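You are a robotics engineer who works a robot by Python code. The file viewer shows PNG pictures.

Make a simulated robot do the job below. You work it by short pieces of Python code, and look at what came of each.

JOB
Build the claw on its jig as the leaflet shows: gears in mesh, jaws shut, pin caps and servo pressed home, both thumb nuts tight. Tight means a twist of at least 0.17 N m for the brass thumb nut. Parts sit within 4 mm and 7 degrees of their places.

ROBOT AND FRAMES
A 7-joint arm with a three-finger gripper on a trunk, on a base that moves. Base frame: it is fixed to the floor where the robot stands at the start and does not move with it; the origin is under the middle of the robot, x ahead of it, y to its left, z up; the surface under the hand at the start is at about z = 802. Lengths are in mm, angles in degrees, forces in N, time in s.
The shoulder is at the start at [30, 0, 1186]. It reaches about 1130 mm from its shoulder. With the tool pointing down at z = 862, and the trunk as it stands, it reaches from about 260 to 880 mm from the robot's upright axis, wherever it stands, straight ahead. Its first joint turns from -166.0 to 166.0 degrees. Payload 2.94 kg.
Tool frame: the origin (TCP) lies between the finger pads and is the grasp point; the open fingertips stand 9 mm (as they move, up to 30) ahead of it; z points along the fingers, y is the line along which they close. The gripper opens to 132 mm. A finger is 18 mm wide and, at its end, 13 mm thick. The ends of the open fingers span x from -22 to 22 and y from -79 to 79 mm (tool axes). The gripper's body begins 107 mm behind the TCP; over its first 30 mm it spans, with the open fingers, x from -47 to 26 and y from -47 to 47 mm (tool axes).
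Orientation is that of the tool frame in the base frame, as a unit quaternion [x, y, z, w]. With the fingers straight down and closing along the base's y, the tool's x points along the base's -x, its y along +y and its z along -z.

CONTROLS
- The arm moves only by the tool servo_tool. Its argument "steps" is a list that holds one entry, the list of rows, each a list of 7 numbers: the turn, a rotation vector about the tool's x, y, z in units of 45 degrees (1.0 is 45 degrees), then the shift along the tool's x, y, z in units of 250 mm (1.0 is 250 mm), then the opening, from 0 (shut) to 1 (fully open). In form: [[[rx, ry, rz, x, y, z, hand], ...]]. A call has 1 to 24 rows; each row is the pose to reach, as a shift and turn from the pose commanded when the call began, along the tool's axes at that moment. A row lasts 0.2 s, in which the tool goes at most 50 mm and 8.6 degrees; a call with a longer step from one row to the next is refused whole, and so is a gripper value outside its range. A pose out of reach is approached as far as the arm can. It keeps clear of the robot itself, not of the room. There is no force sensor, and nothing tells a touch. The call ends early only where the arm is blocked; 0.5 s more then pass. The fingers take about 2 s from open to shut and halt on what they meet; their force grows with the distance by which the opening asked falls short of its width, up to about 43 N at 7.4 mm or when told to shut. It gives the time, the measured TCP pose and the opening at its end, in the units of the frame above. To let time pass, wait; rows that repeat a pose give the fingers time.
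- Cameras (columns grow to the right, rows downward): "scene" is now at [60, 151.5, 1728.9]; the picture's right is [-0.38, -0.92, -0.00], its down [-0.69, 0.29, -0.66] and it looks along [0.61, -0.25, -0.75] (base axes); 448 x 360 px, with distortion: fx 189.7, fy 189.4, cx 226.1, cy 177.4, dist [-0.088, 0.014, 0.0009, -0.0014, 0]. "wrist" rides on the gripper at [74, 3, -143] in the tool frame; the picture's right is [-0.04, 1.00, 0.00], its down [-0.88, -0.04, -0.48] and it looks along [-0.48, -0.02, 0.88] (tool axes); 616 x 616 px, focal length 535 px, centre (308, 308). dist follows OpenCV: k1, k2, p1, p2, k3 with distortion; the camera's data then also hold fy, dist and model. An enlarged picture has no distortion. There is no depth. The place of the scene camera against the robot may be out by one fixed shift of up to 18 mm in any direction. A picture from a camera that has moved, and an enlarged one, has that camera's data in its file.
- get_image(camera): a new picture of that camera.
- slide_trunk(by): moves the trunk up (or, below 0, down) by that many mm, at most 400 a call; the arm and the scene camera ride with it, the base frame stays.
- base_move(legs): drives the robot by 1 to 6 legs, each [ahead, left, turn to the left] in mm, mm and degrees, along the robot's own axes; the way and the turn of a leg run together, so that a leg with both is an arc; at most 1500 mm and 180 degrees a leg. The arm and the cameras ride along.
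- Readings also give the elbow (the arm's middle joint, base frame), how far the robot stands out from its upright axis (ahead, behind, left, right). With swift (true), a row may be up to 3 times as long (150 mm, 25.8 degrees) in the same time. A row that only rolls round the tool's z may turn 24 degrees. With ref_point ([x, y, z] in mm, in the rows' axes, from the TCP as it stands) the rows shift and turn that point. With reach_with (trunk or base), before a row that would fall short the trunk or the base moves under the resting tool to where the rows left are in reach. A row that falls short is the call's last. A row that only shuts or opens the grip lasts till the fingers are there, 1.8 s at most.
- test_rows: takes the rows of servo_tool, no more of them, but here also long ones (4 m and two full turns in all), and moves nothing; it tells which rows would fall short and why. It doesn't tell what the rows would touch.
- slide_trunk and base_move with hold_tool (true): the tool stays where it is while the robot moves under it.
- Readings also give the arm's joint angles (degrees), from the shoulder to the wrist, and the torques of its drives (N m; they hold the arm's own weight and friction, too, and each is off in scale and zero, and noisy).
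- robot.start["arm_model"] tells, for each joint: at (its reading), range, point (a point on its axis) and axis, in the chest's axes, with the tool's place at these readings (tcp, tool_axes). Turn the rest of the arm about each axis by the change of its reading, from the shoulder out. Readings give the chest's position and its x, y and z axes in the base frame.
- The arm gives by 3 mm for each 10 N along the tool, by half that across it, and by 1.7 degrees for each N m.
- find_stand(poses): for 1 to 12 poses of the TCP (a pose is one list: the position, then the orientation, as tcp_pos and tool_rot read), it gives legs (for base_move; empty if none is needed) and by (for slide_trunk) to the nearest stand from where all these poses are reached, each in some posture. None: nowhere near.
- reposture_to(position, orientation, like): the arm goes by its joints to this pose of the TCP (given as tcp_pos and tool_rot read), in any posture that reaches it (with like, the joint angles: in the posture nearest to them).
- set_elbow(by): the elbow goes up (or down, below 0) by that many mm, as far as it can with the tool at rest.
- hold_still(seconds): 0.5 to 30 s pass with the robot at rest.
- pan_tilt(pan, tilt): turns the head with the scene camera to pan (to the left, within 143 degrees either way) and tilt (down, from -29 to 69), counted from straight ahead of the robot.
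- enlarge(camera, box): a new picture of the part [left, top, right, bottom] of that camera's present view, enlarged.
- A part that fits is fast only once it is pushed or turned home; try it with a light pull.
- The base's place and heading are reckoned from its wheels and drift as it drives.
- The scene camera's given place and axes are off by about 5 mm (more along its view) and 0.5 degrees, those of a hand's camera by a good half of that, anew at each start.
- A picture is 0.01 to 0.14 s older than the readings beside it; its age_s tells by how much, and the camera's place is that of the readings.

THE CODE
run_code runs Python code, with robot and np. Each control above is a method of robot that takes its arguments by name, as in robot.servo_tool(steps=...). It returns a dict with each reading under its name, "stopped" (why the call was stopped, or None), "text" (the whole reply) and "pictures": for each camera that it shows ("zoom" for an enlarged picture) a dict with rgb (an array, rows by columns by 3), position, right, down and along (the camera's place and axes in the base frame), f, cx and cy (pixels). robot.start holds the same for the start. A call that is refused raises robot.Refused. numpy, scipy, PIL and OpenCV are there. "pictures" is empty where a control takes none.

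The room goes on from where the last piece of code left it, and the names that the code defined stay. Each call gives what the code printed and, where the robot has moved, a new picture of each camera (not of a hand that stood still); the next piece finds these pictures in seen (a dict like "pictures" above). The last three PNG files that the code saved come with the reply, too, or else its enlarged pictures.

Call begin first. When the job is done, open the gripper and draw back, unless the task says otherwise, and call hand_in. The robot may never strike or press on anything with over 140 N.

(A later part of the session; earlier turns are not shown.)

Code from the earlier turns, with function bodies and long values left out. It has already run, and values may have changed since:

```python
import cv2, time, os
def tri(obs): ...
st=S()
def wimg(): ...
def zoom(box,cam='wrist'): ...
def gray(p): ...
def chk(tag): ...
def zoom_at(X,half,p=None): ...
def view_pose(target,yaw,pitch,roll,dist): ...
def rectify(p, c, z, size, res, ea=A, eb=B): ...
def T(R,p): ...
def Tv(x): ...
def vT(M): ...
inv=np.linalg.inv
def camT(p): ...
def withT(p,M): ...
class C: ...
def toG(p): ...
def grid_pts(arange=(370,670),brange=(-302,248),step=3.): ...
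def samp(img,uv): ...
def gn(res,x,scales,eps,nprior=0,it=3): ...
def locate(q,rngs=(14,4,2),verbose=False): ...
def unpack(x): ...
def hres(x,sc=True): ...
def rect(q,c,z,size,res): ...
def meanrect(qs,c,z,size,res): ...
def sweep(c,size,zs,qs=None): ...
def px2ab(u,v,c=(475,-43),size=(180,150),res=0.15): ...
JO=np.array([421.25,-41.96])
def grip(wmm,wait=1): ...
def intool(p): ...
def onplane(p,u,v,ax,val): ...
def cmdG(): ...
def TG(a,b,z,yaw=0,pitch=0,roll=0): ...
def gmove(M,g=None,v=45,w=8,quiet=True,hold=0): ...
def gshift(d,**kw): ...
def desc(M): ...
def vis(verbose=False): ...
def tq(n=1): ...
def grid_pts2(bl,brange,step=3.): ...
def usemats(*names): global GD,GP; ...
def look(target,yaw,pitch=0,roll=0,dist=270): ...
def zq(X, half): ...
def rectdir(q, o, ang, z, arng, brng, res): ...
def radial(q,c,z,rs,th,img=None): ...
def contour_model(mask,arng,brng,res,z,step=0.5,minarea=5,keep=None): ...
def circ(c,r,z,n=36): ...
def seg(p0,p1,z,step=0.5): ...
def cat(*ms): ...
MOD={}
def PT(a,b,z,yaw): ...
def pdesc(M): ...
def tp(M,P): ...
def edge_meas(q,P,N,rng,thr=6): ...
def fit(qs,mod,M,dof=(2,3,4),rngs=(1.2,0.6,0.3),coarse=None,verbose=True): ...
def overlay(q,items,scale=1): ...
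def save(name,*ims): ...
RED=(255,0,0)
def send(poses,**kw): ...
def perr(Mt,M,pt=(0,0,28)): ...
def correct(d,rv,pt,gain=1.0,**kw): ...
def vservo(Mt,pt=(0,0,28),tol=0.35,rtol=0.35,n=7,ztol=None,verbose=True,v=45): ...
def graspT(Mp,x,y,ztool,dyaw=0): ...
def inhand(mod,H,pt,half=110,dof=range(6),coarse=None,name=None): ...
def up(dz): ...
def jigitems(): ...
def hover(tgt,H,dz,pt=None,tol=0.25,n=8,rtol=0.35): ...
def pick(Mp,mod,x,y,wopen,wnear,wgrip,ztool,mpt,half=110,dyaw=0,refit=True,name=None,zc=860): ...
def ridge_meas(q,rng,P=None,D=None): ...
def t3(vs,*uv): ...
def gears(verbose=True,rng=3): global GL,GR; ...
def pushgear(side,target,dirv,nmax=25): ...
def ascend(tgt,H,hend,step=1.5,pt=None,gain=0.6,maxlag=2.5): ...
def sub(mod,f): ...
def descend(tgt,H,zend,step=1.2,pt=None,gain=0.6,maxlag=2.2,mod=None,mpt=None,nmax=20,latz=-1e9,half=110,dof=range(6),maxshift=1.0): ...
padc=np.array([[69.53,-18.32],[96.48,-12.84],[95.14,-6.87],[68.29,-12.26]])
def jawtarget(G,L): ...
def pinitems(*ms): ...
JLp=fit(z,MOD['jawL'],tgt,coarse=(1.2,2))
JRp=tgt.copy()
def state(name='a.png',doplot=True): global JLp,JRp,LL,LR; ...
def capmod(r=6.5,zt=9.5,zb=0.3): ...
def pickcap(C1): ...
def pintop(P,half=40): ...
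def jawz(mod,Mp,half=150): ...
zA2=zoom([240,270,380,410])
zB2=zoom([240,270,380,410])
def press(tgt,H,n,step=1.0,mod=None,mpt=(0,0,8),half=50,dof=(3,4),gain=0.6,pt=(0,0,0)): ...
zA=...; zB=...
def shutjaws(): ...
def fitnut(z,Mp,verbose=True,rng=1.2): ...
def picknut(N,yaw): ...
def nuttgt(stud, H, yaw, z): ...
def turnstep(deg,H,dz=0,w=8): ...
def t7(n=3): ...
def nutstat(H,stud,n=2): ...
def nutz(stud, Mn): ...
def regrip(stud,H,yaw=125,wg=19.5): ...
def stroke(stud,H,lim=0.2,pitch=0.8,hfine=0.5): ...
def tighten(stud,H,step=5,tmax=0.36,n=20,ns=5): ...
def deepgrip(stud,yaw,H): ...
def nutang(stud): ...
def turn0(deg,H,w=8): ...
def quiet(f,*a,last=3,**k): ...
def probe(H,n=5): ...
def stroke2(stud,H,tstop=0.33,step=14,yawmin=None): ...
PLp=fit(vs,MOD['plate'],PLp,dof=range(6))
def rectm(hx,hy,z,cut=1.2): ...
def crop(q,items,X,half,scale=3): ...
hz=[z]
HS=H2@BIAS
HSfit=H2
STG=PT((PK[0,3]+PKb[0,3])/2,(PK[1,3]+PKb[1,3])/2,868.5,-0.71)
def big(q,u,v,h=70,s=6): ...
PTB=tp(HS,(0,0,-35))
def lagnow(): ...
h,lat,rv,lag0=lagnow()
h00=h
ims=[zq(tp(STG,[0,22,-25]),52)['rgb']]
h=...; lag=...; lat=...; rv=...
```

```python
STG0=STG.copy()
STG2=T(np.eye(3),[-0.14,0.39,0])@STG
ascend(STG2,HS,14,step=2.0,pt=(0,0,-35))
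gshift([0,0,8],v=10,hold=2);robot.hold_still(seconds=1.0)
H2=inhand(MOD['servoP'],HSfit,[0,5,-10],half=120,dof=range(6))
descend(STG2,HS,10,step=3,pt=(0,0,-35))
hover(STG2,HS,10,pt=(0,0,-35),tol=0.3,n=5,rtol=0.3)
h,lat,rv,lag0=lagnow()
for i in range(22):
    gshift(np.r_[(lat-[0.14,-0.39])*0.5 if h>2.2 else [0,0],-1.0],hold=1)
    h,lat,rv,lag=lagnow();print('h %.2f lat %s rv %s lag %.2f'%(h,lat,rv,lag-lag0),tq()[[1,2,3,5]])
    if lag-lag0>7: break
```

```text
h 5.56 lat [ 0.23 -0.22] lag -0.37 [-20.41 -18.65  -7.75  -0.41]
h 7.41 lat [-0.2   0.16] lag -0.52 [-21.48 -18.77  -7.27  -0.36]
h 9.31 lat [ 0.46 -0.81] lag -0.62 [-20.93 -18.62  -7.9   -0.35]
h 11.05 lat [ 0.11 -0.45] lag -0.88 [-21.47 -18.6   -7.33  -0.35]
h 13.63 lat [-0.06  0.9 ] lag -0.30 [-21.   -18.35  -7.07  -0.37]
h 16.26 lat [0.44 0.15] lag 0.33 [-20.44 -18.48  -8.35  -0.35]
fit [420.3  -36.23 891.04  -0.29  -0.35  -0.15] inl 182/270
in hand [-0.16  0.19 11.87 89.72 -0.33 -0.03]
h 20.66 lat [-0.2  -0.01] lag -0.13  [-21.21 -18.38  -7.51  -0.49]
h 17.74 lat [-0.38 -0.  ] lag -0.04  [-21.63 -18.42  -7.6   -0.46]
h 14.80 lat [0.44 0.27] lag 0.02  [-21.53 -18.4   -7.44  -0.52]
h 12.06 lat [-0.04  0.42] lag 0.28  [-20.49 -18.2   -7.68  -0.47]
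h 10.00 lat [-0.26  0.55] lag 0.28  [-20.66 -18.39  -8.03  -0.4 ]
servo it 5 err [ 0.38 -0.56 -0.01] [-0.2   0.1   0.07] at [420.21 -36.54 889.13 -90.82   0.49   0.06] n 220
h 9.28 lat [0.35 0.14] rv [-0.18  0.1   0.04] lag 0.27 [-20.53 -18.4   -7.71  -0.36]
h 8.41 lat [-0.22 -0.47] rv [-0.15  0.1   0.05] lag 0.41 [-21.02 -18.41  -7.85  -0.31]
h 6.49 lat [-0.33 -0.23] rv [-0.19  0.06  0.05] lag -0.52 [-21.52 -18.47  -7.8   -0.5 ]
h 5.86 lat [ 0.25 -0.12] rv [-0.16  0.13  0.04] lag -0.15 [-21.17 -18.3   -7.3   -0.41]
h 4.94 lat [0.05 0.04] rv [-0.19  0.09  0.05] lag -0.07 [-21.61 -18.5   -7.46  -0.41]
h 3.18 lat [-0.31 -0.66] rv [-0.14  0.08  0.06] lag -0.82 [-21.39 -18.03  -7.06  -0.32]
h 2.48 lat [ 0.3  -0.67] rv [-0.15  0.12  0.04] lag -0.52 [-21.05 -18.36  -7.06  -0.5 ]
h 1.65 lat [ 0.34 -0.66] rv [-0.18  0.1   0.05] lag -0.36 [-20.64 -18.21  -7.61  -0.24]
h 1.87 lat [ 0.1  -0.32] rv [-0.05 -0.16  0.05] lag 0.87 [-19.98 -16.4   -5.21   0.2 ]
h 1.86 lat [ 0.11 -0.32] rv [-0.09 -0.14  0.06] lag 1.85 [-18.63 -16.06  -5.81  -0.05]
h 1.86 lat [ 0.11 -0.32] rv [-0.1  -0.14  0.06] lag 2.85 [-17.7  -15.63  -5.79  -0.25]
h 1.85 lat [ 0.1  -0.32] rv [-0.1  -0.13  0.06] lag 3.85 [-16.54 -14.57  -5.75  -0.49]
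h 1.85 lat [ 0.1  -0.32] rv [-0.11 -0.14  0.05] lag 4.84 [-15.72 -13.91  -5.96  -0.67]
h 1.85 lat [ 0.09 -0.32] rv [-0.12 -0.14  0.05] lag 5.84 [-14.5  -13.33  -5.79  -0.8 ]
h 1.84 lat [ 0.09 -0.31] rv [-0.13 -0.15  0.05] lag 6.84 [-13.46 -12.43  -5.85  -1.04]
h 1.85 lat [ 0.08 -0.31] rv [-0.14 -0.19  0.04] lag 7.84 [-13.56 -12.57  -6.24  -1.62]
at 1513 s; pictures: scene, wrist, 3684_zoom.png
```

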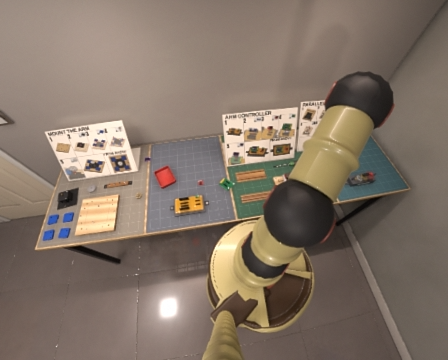

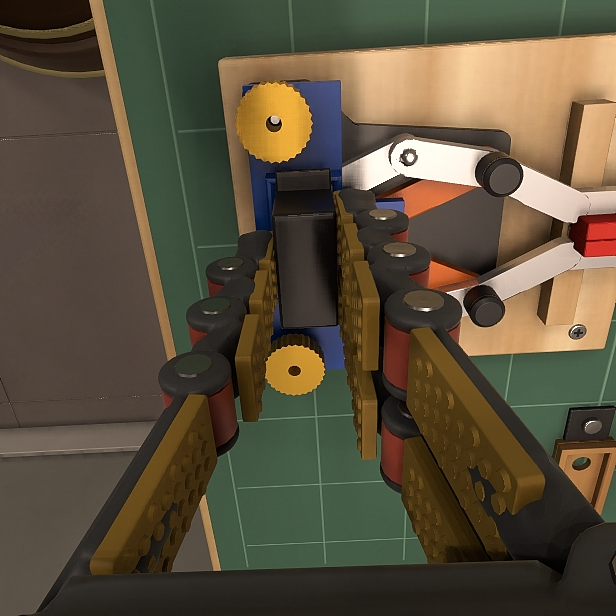

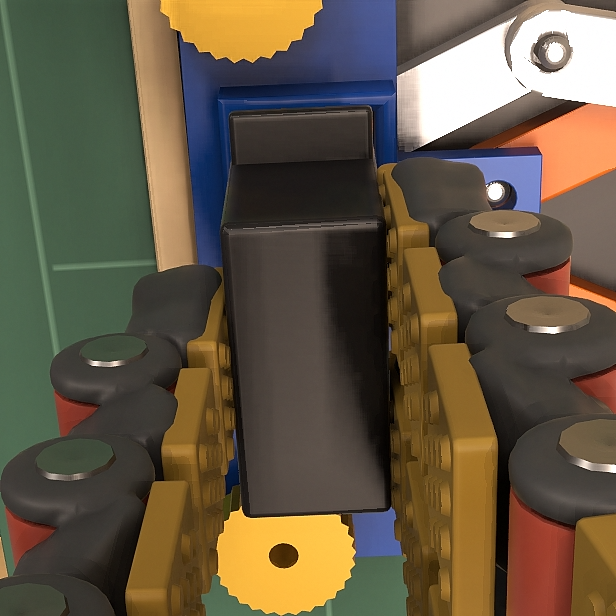

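```python
def rep(s):
    h,lat,rv,lag=lagnow();print(s,'h %.2f lat %s rv %s lag %.2f'%(h,lat,rv,lag-lag0),tq()[[1,2,3,5]]);return lag-lag0
gshift([0,0,-2],v=5,hold=2);rep('press')
gshift([0,0,8],v=5,hold=1);l=rep('ease')
gshift([0,0,1],v=5,hold=1);l=rep('ease')
gshift([0,0,l-0.1],v=5,hold=1);l=rep('zero')
for d in [(0.5,0),(-0.5,0),(-0.5,0),(0.5,0),(0,0.5),(0,-0.5),(0,-0.5),(0,0.5)]:
    gshift([*d,0],hold=1);rep(str(d))
```

```text
press h 1.84 lat [ 0.07 -0.31] rv [-0.14 -0.15  0.05] lag 9.83 [-12.1  -10.67  -4.88  -1.56]
ease h 1.85 lat [ 0.08 -0.3 ] rv [-0.12 -0.13  0.05] lag 1.84 [-18.62 -15.7   -5.8   -0.66]
ease h 1.85 lat [ 0.08 -0.3 ] rv [-0.1  -0.1   0.06] lag 0.84 [-19.55 -16.08  -6.15  -0.38]
zero h 1.86 lat [ 0.09 -0.3 ] rv [-0.09 -0.08  0.06] lag 0.11 [-20.16 -16.97  -6.11  -0.11]
(0.5, 0) h 1.85 lat [ 0.09 -0.3 ] rv [-0.09 -0.07  0.06] lag 0.10 [-20.19 -17.07  -5.98   0.03]
(-0.5, 0) h 1.85 lat [ 0.09 -0.3 ] rv [-0.09 -0.07  0.06] lag 0.10 [-19.53 -16.82  -6.02   0.01]
(-0.5, 0) h 1.85 lat [ 0.09 -0.3 ] rv [-0.09 -0.06  0.06] lag 0.11 [-20.21 -16.8   -5.92  -0.07]
(0.5, 0) h 1.85 lat [ 0.09 -0.3 ] rv [-0.09 -0.07  0.07] lag 0.10 [-19.82 -17.74  -6.62  -0.25]
(0, 0.5) h 1.85 lat [ 0.08 -0.3 ] rv [-0.1  -0.09  0.05] lag 0.10 [-20.28 -17.11  -6.34  -0.3 ]
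(0, -0.5) h 1.85 lat [ 0.08 -0.3 ] rv [-0.1  -0.06  0.06] lag 0.10 [-19.83 -16.88  -6.49  -0.21]
(0, -0.5) h 1.85 lat [ 0.08 -0.3 ] rv [-0.11 -0.09  0.05] lag 0.10 [-20.38 -17.1   -7.16  -0.52]
(0, 0.5) h 1.84 lat [ 0.07 -0.3 ] rv [-0.11 -0.09  0.05] lag 0.09 [-20.1  -17.88  -7.56  -0.5 ]
at 1519 s; pictures: scene, wrist
```

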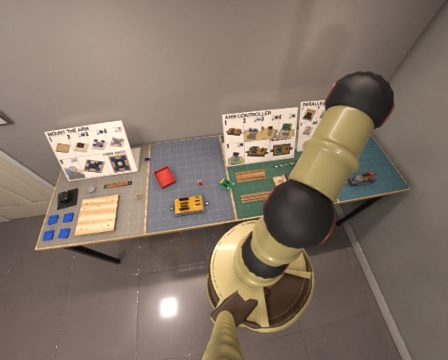

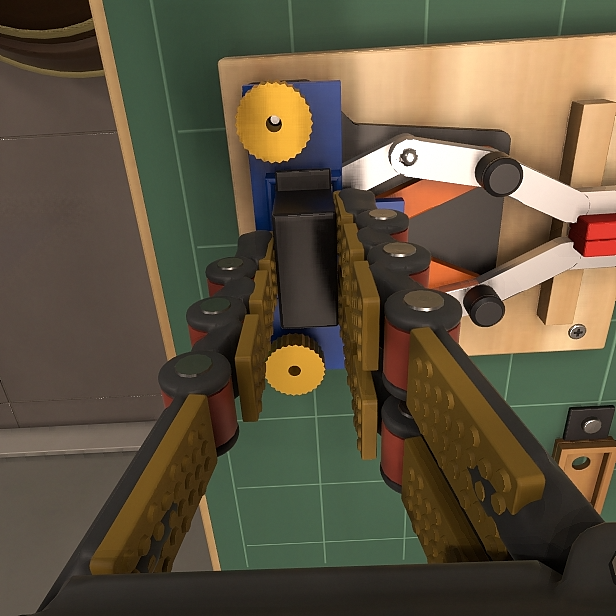

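```python
gshift([0,0,-0.4],hold=1);vis()
zb=zq(tp(STG,[0,22,-25]),52)
print(grip(16,1),grip(19,1),grip(23,1),grip(36,1))
M=vis();print(desc(M));za=zq(tp(STG,[0,22,-25]),52)
gshift([0,0,25],v=10);gshift([0,0,50],v=25,hold=1)
save('a.png',zb['rgb'],za['rgb'])
print(desc(vis()))
```

```text
20.0 20.0 22.8 35.8
[420.01 -37.54 879.48 -90.8    0.46   0.03]
[420.26 -36.09 953.87 -90.78   0.45   0.03]
at 1525 s; pictures: scene, wrist, a.png
```

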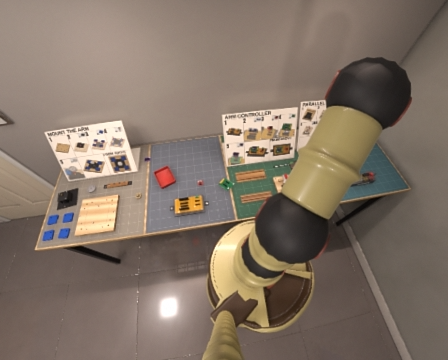

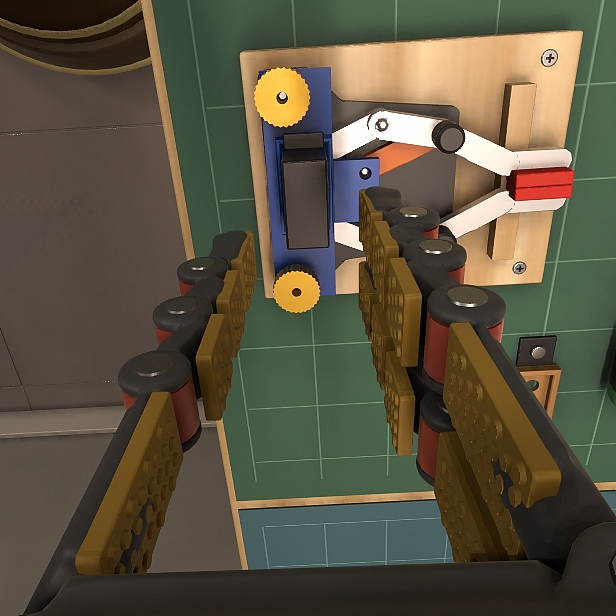

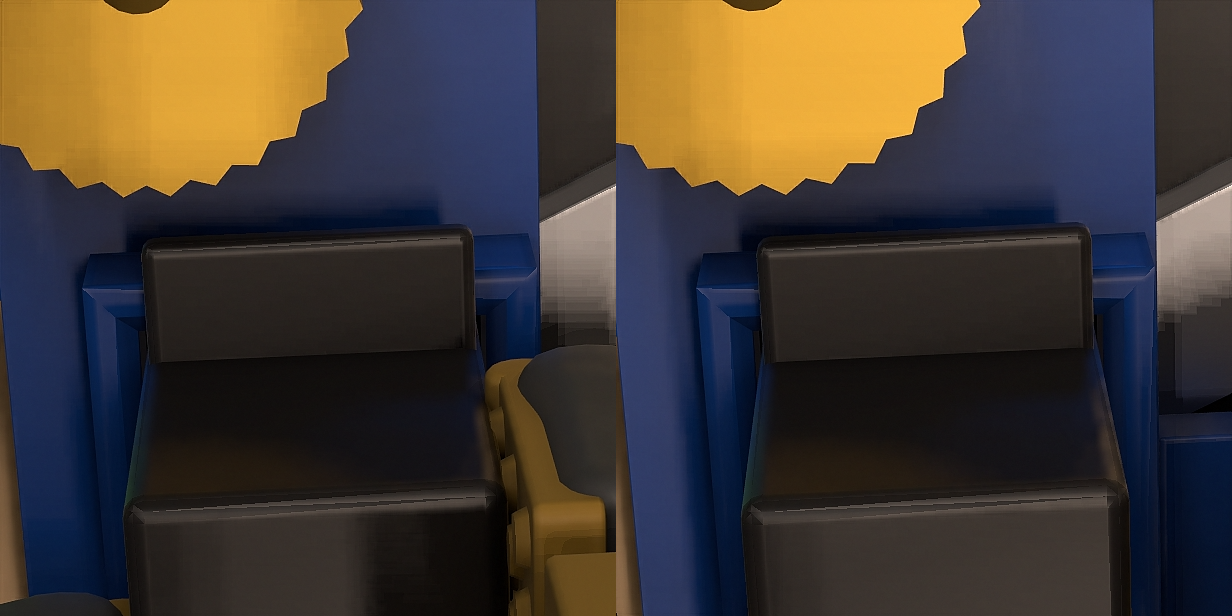

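```python
grip(132,0)
gmove(TG(440,-40,975,-45));usemats('green')
M=look([*(JO+[60,0]),828],0,-15,0,260)
z=zq([*(JO+[75,0]),830],160);JLp=fit(z,MOD['jawL'],JLp,coarse=(1.6,2));JRp=fit(z,MOD['jawR'],JRp,coarse=(1.6,2))
print('pads',tp(JLp,np.c_[padc[:2],[0,0]])[:,1]-JO[1],tp(JRp,np.c_[padc[:2]*[1,-1],[0,0]])[:,1]-JO[1])
save('a.png',zq([*(JO+[55,0]),830],200)['rgb'],zq([*(JO+[116,0]),840],50)['rgb'])
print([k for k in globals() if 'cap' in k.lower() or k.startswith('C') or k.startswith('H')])
```

```text
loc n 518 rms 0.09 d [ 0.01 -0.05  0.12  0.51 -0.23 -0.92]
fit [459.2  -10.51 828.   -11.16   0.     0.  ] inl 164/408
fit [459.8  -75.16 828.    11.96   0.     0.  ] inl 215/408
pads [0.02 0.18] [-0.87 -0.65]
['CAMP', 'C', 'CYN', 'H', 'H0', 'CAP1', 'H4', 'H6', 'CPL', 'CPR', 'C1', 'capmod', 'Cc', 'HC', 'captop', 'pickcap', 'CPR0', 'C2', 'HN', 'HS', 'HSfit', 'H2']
at 1531 s; pictures: scene, wrist, a.png
```

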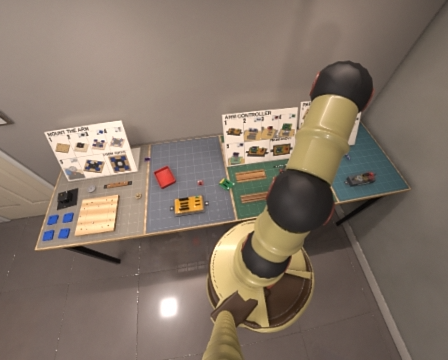

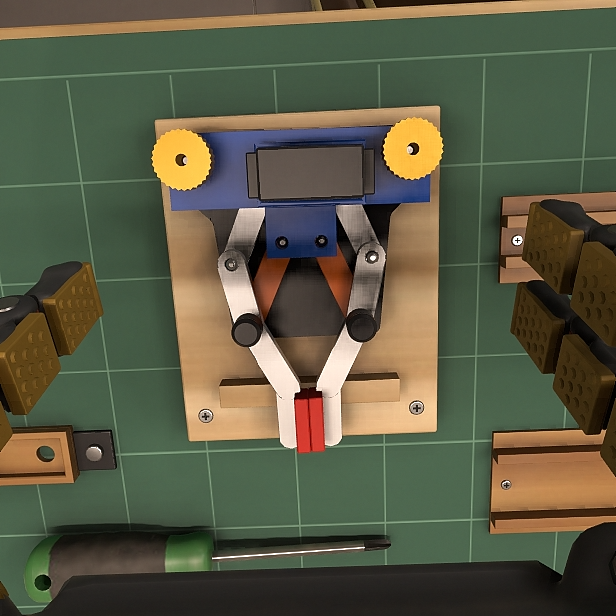

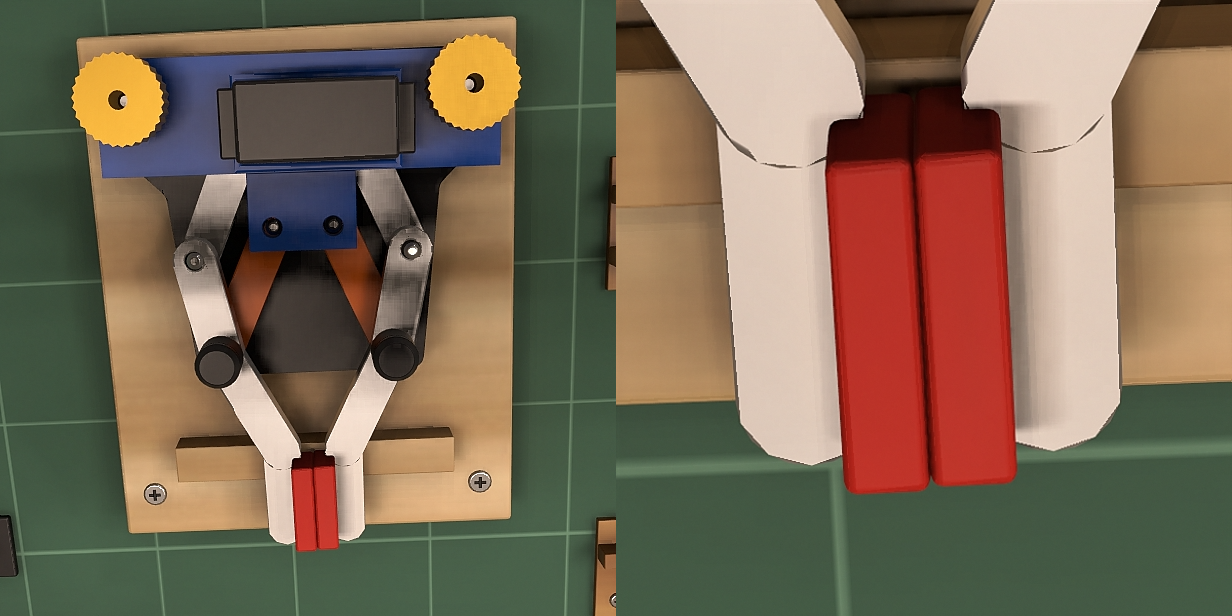

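```python
save('a.png',zA['rgb'],zB['rgb']);save('b.png',zA2['rgb'],zB2['rgb'])
def flow(a,b):
    g=[cv2.cvtColor(x['rgb'].astype(np.uint8),cv2.COLOR_RGB2GRAY) for x in (a,b)]
    return np.dstack([g[0],g[1],g[1]])
save('c.png',flow(zA,zB),flow(zA2,zB2))
print(zA['position'],zB['position'],zA2['position'],zB2['position'])
```

```text
[ 328.8 -265.4 1008.7] [ 327.2 -263.8 1009.4] [ 353.2 -221.4 1007.9] [ 353.2 -219.1 1009.6]
at 1531 s; pictures: a.png, b.png, c.png
```

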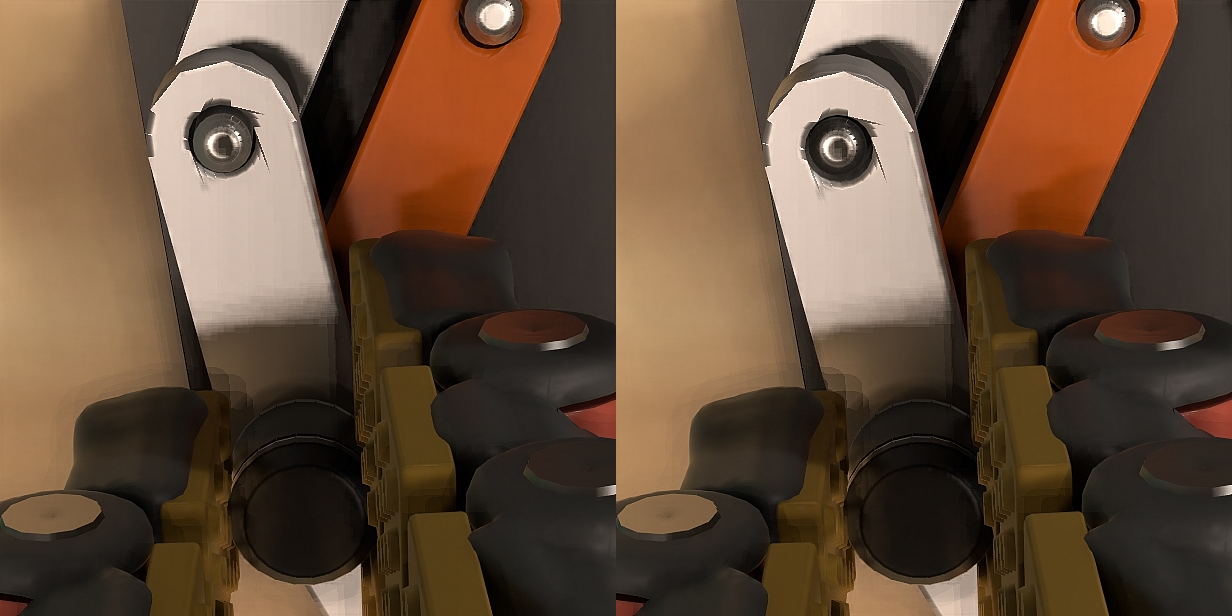

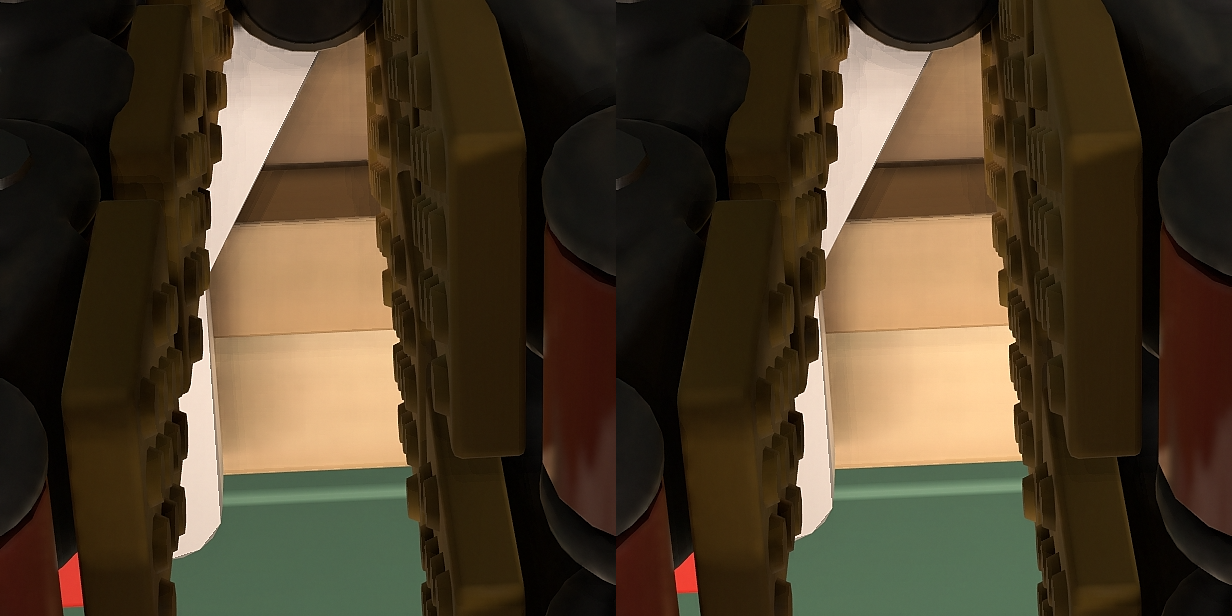

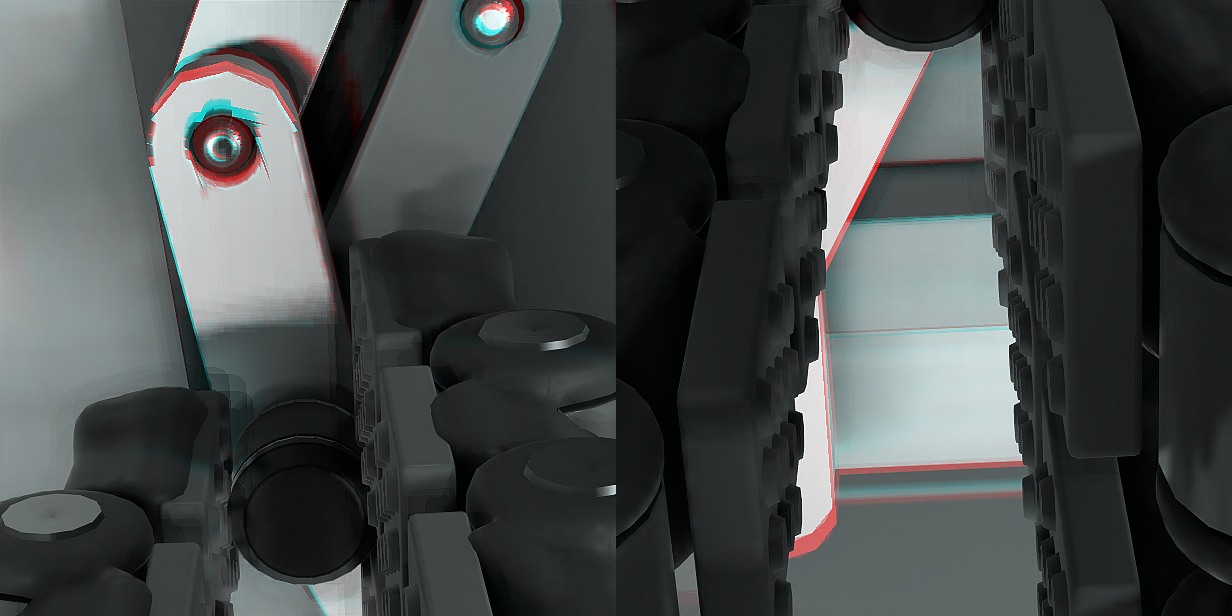

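```python
fv=[];big_=[]
for yaw,pitch in [(0,-15),(-60,0),(50,0)]:
    gmove(TG(st.M[0,3],st.M[1,3],max(st.M[2,3],985),desc(st.M)[3]))
    usemats('green','teal') if yaw<-10 else usemats('green')
    M=look([*(JO+[35,0]),835],yaw,pitch,0,285);print(desc(M))
    fv.append(zq([*(JO+[0,5]),858],85));big_.append(zq([*(JO+[50,0]),832],185))
SF=fit(fv,MOD['servo'],up(1.3)@STG2,dof=range(6))
print('relative to plate',pdesc(inv(PLp)@SF))
save('a.png',*[overlay(q,[(tp(SF,MOD['servo'][0][::3]),RED)]) for q in fv]);save('b.png',*[cv2.resize(q['rgb'],None,fx=1.4,fy=1.4,interpolation=cv2.INTER_CUBIC) for q in big_[1:]])
```

```text
loc n 579 rms 0.08 d [ 0.06 -0.    0.03  0.29 -0.79 -0.02]
[425.27 -38.22 949.3   -0.31 -14.92  -0.3 ]
loc n 760 rms 0.07 d [-0.09  0.05  0.   -0.52  0.28 -0.19]
[428.62  16.02 936.66 -60.12  -0.2   -0.32]
loc n 711 rms 0.06 d [-0.1  -0.02 -0.06 -0.08 -1.31 -0.52]
[416.53 -86.3  936.21  49.76  -0.04  -0.23]
fit [421.06 -36.76 870.12  -0.66  -0.3   -0.42] inl 558/858
relative to plate [-0.23  5.06 41.48  0.05 -0.58 -0.28]
at 1543 s; pictures: scene, wrist, a.png, b.png
```

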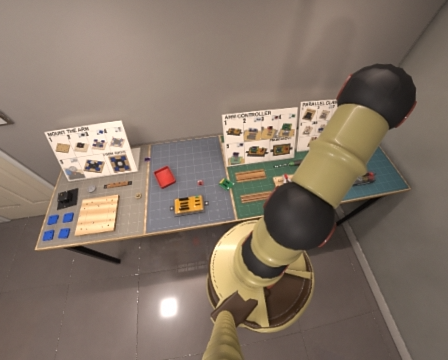

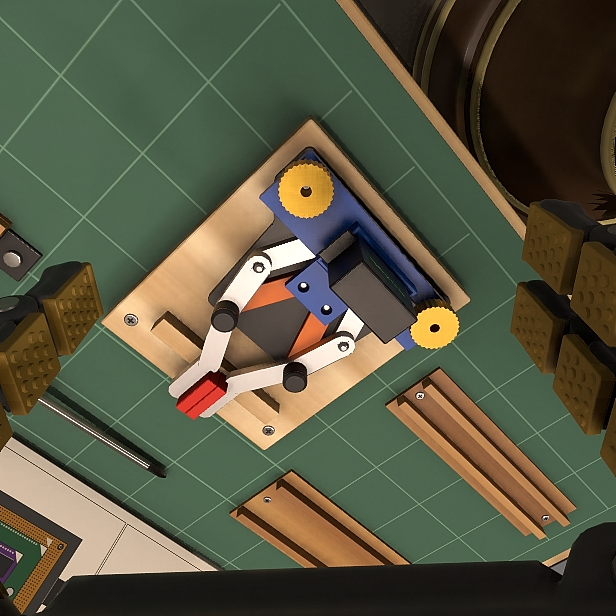

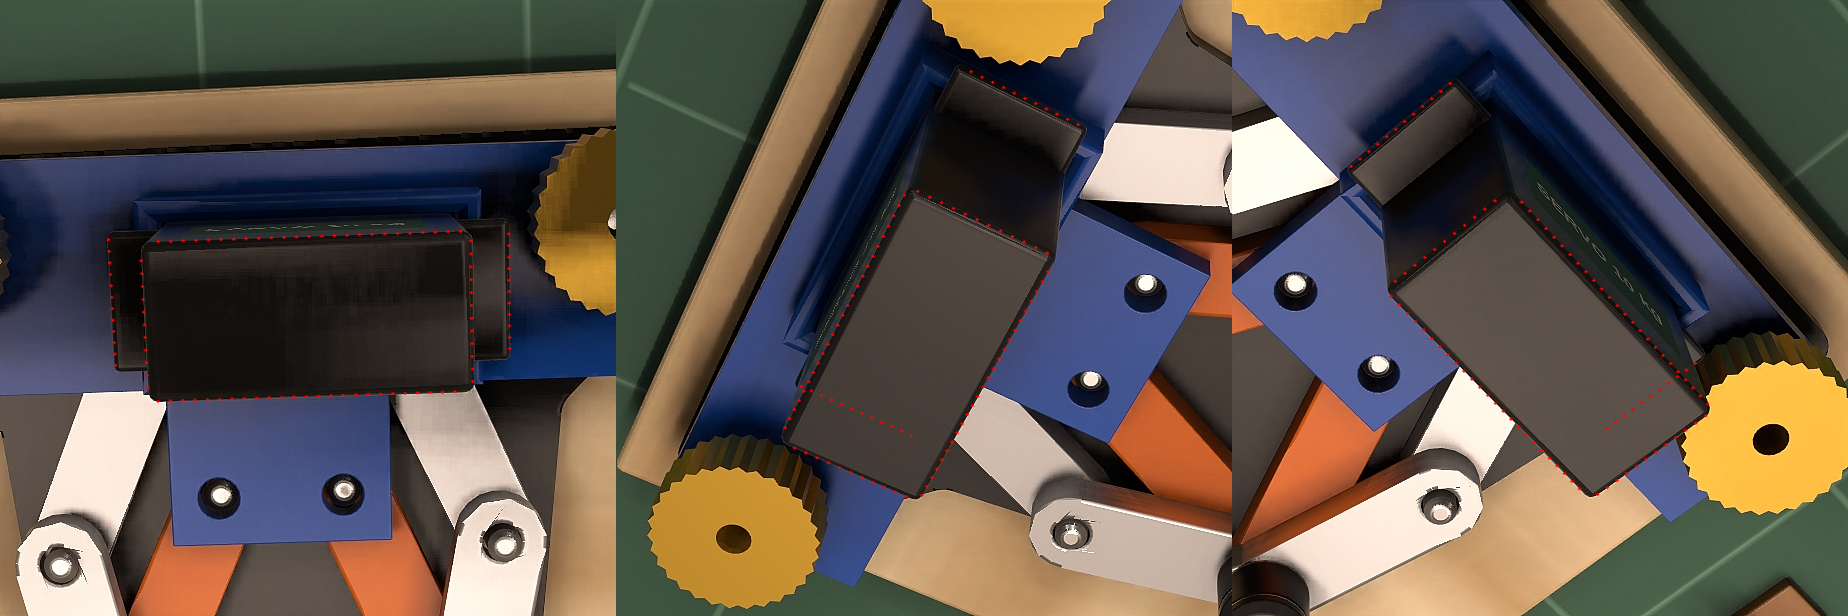

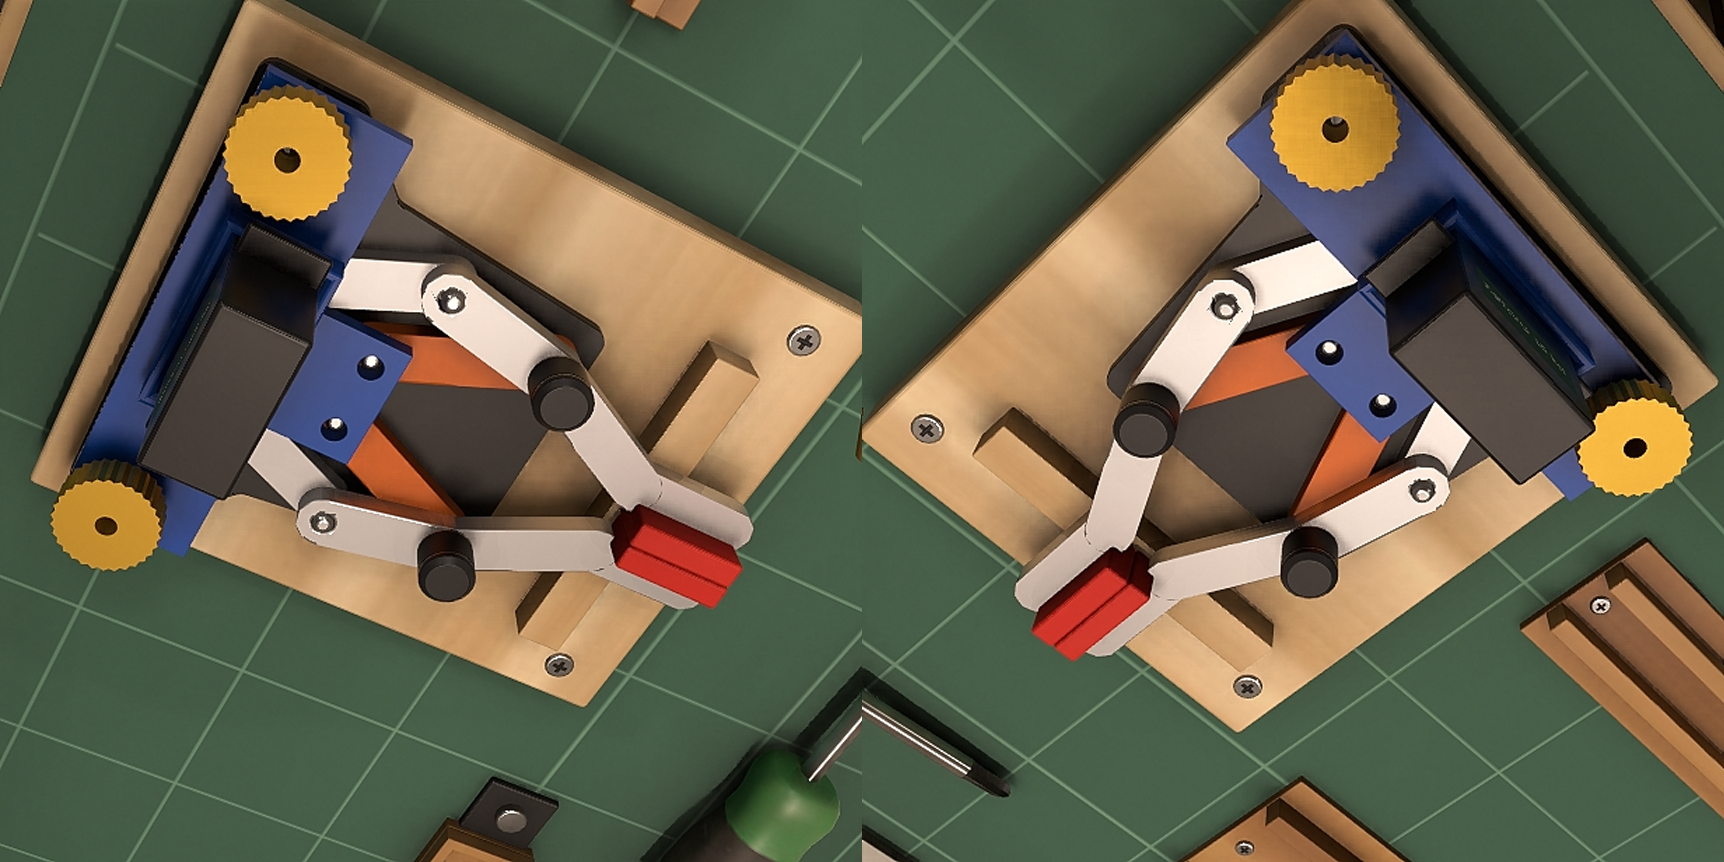

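```python
gmove(TG(430,-86,1030,50));gmove(TG(470,-200,1050,0));gmove(TG(540,-350,1050,0,25),hold=2)
p=wimg();print(st.last['joint angles'])
```

```text
[93.0, 27.9, 26.9, 69.2, 30.3, 47.4, -81.7]
at 1549 s; pictures: scene, wrist
```

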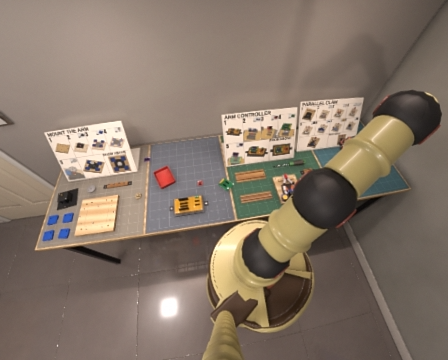

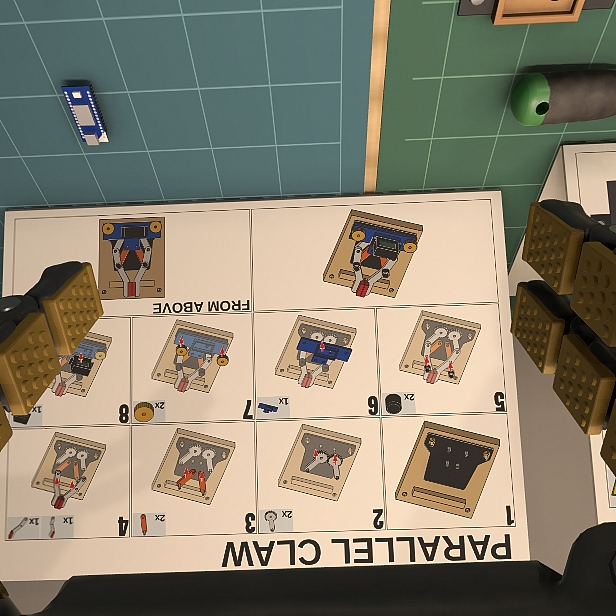

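```python
l1=zoom([80,205,185,310])['rgb'][::-1,::-1];l2=zoom([318,200,428,310])['rgb'][::-1,::-1]
save('a.png',l1,l2,big_[0]['rgb'][::-1,::-1])
gmove(TG(470,-200,1060,0,0));gmove(TG(430,-42,1060,0,-5),hold=2)
print(grip(132,1))
robot.hold_still(seconds=3)
M=vis(True);save('b.png',zq([*(JO+[55,0]),830],130)['rgb'][::-1,::-1])
```

```text
132.1
loc n 1019 rms 0.08 d [-0.02 -0.04  0.06 -0.63 -0.33 -0.69]
at 1556 s; pictures: scene, wrist, a.png, b.png
```

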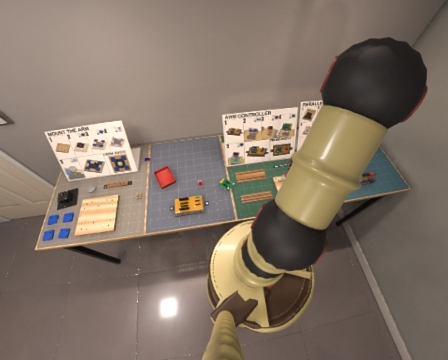

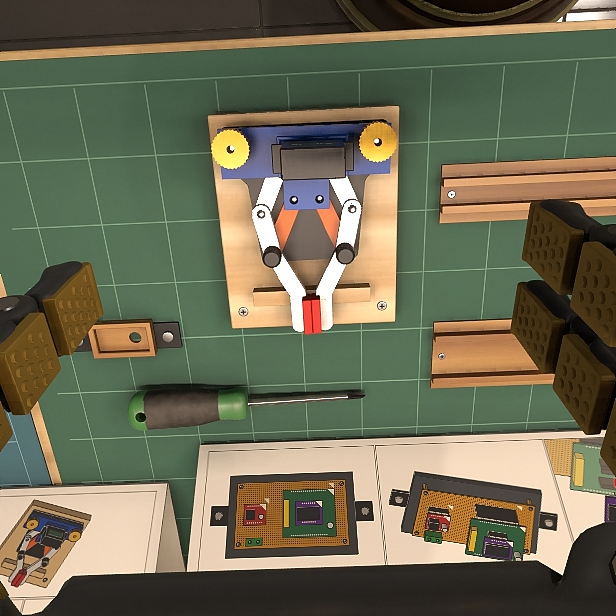

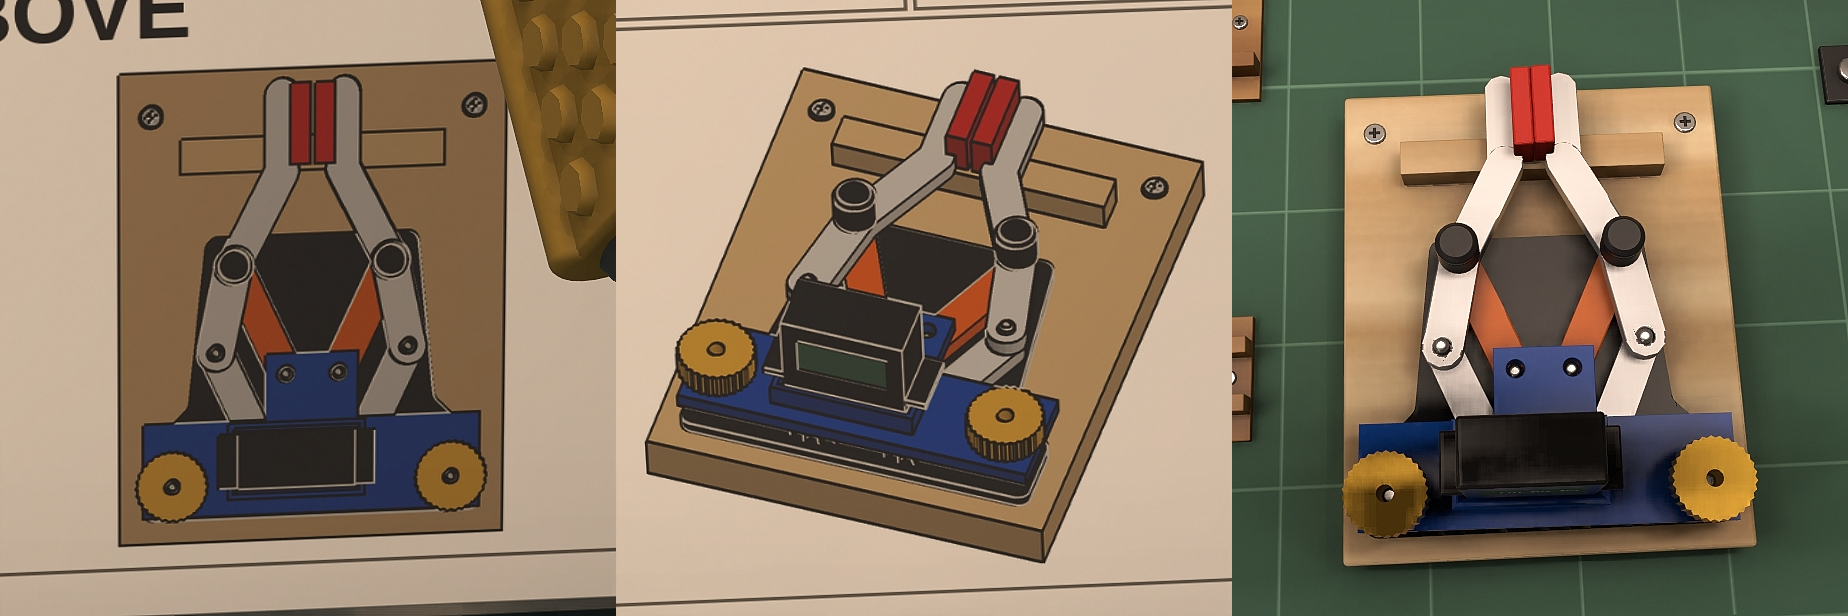

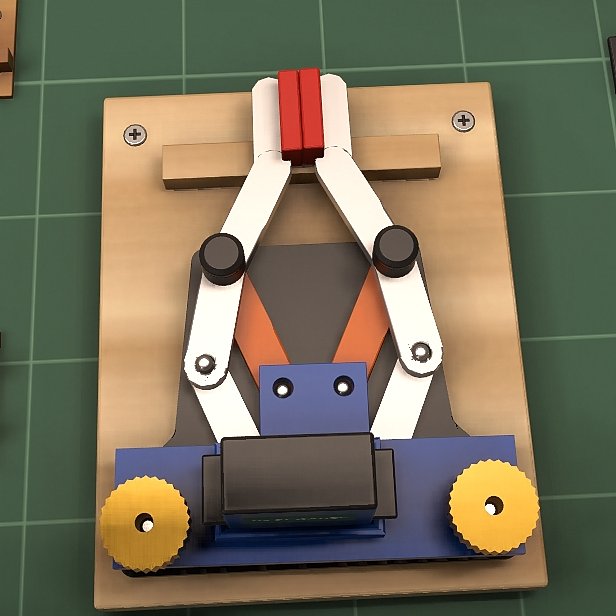

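Request:
hand_in()

```text
Handed in.
```

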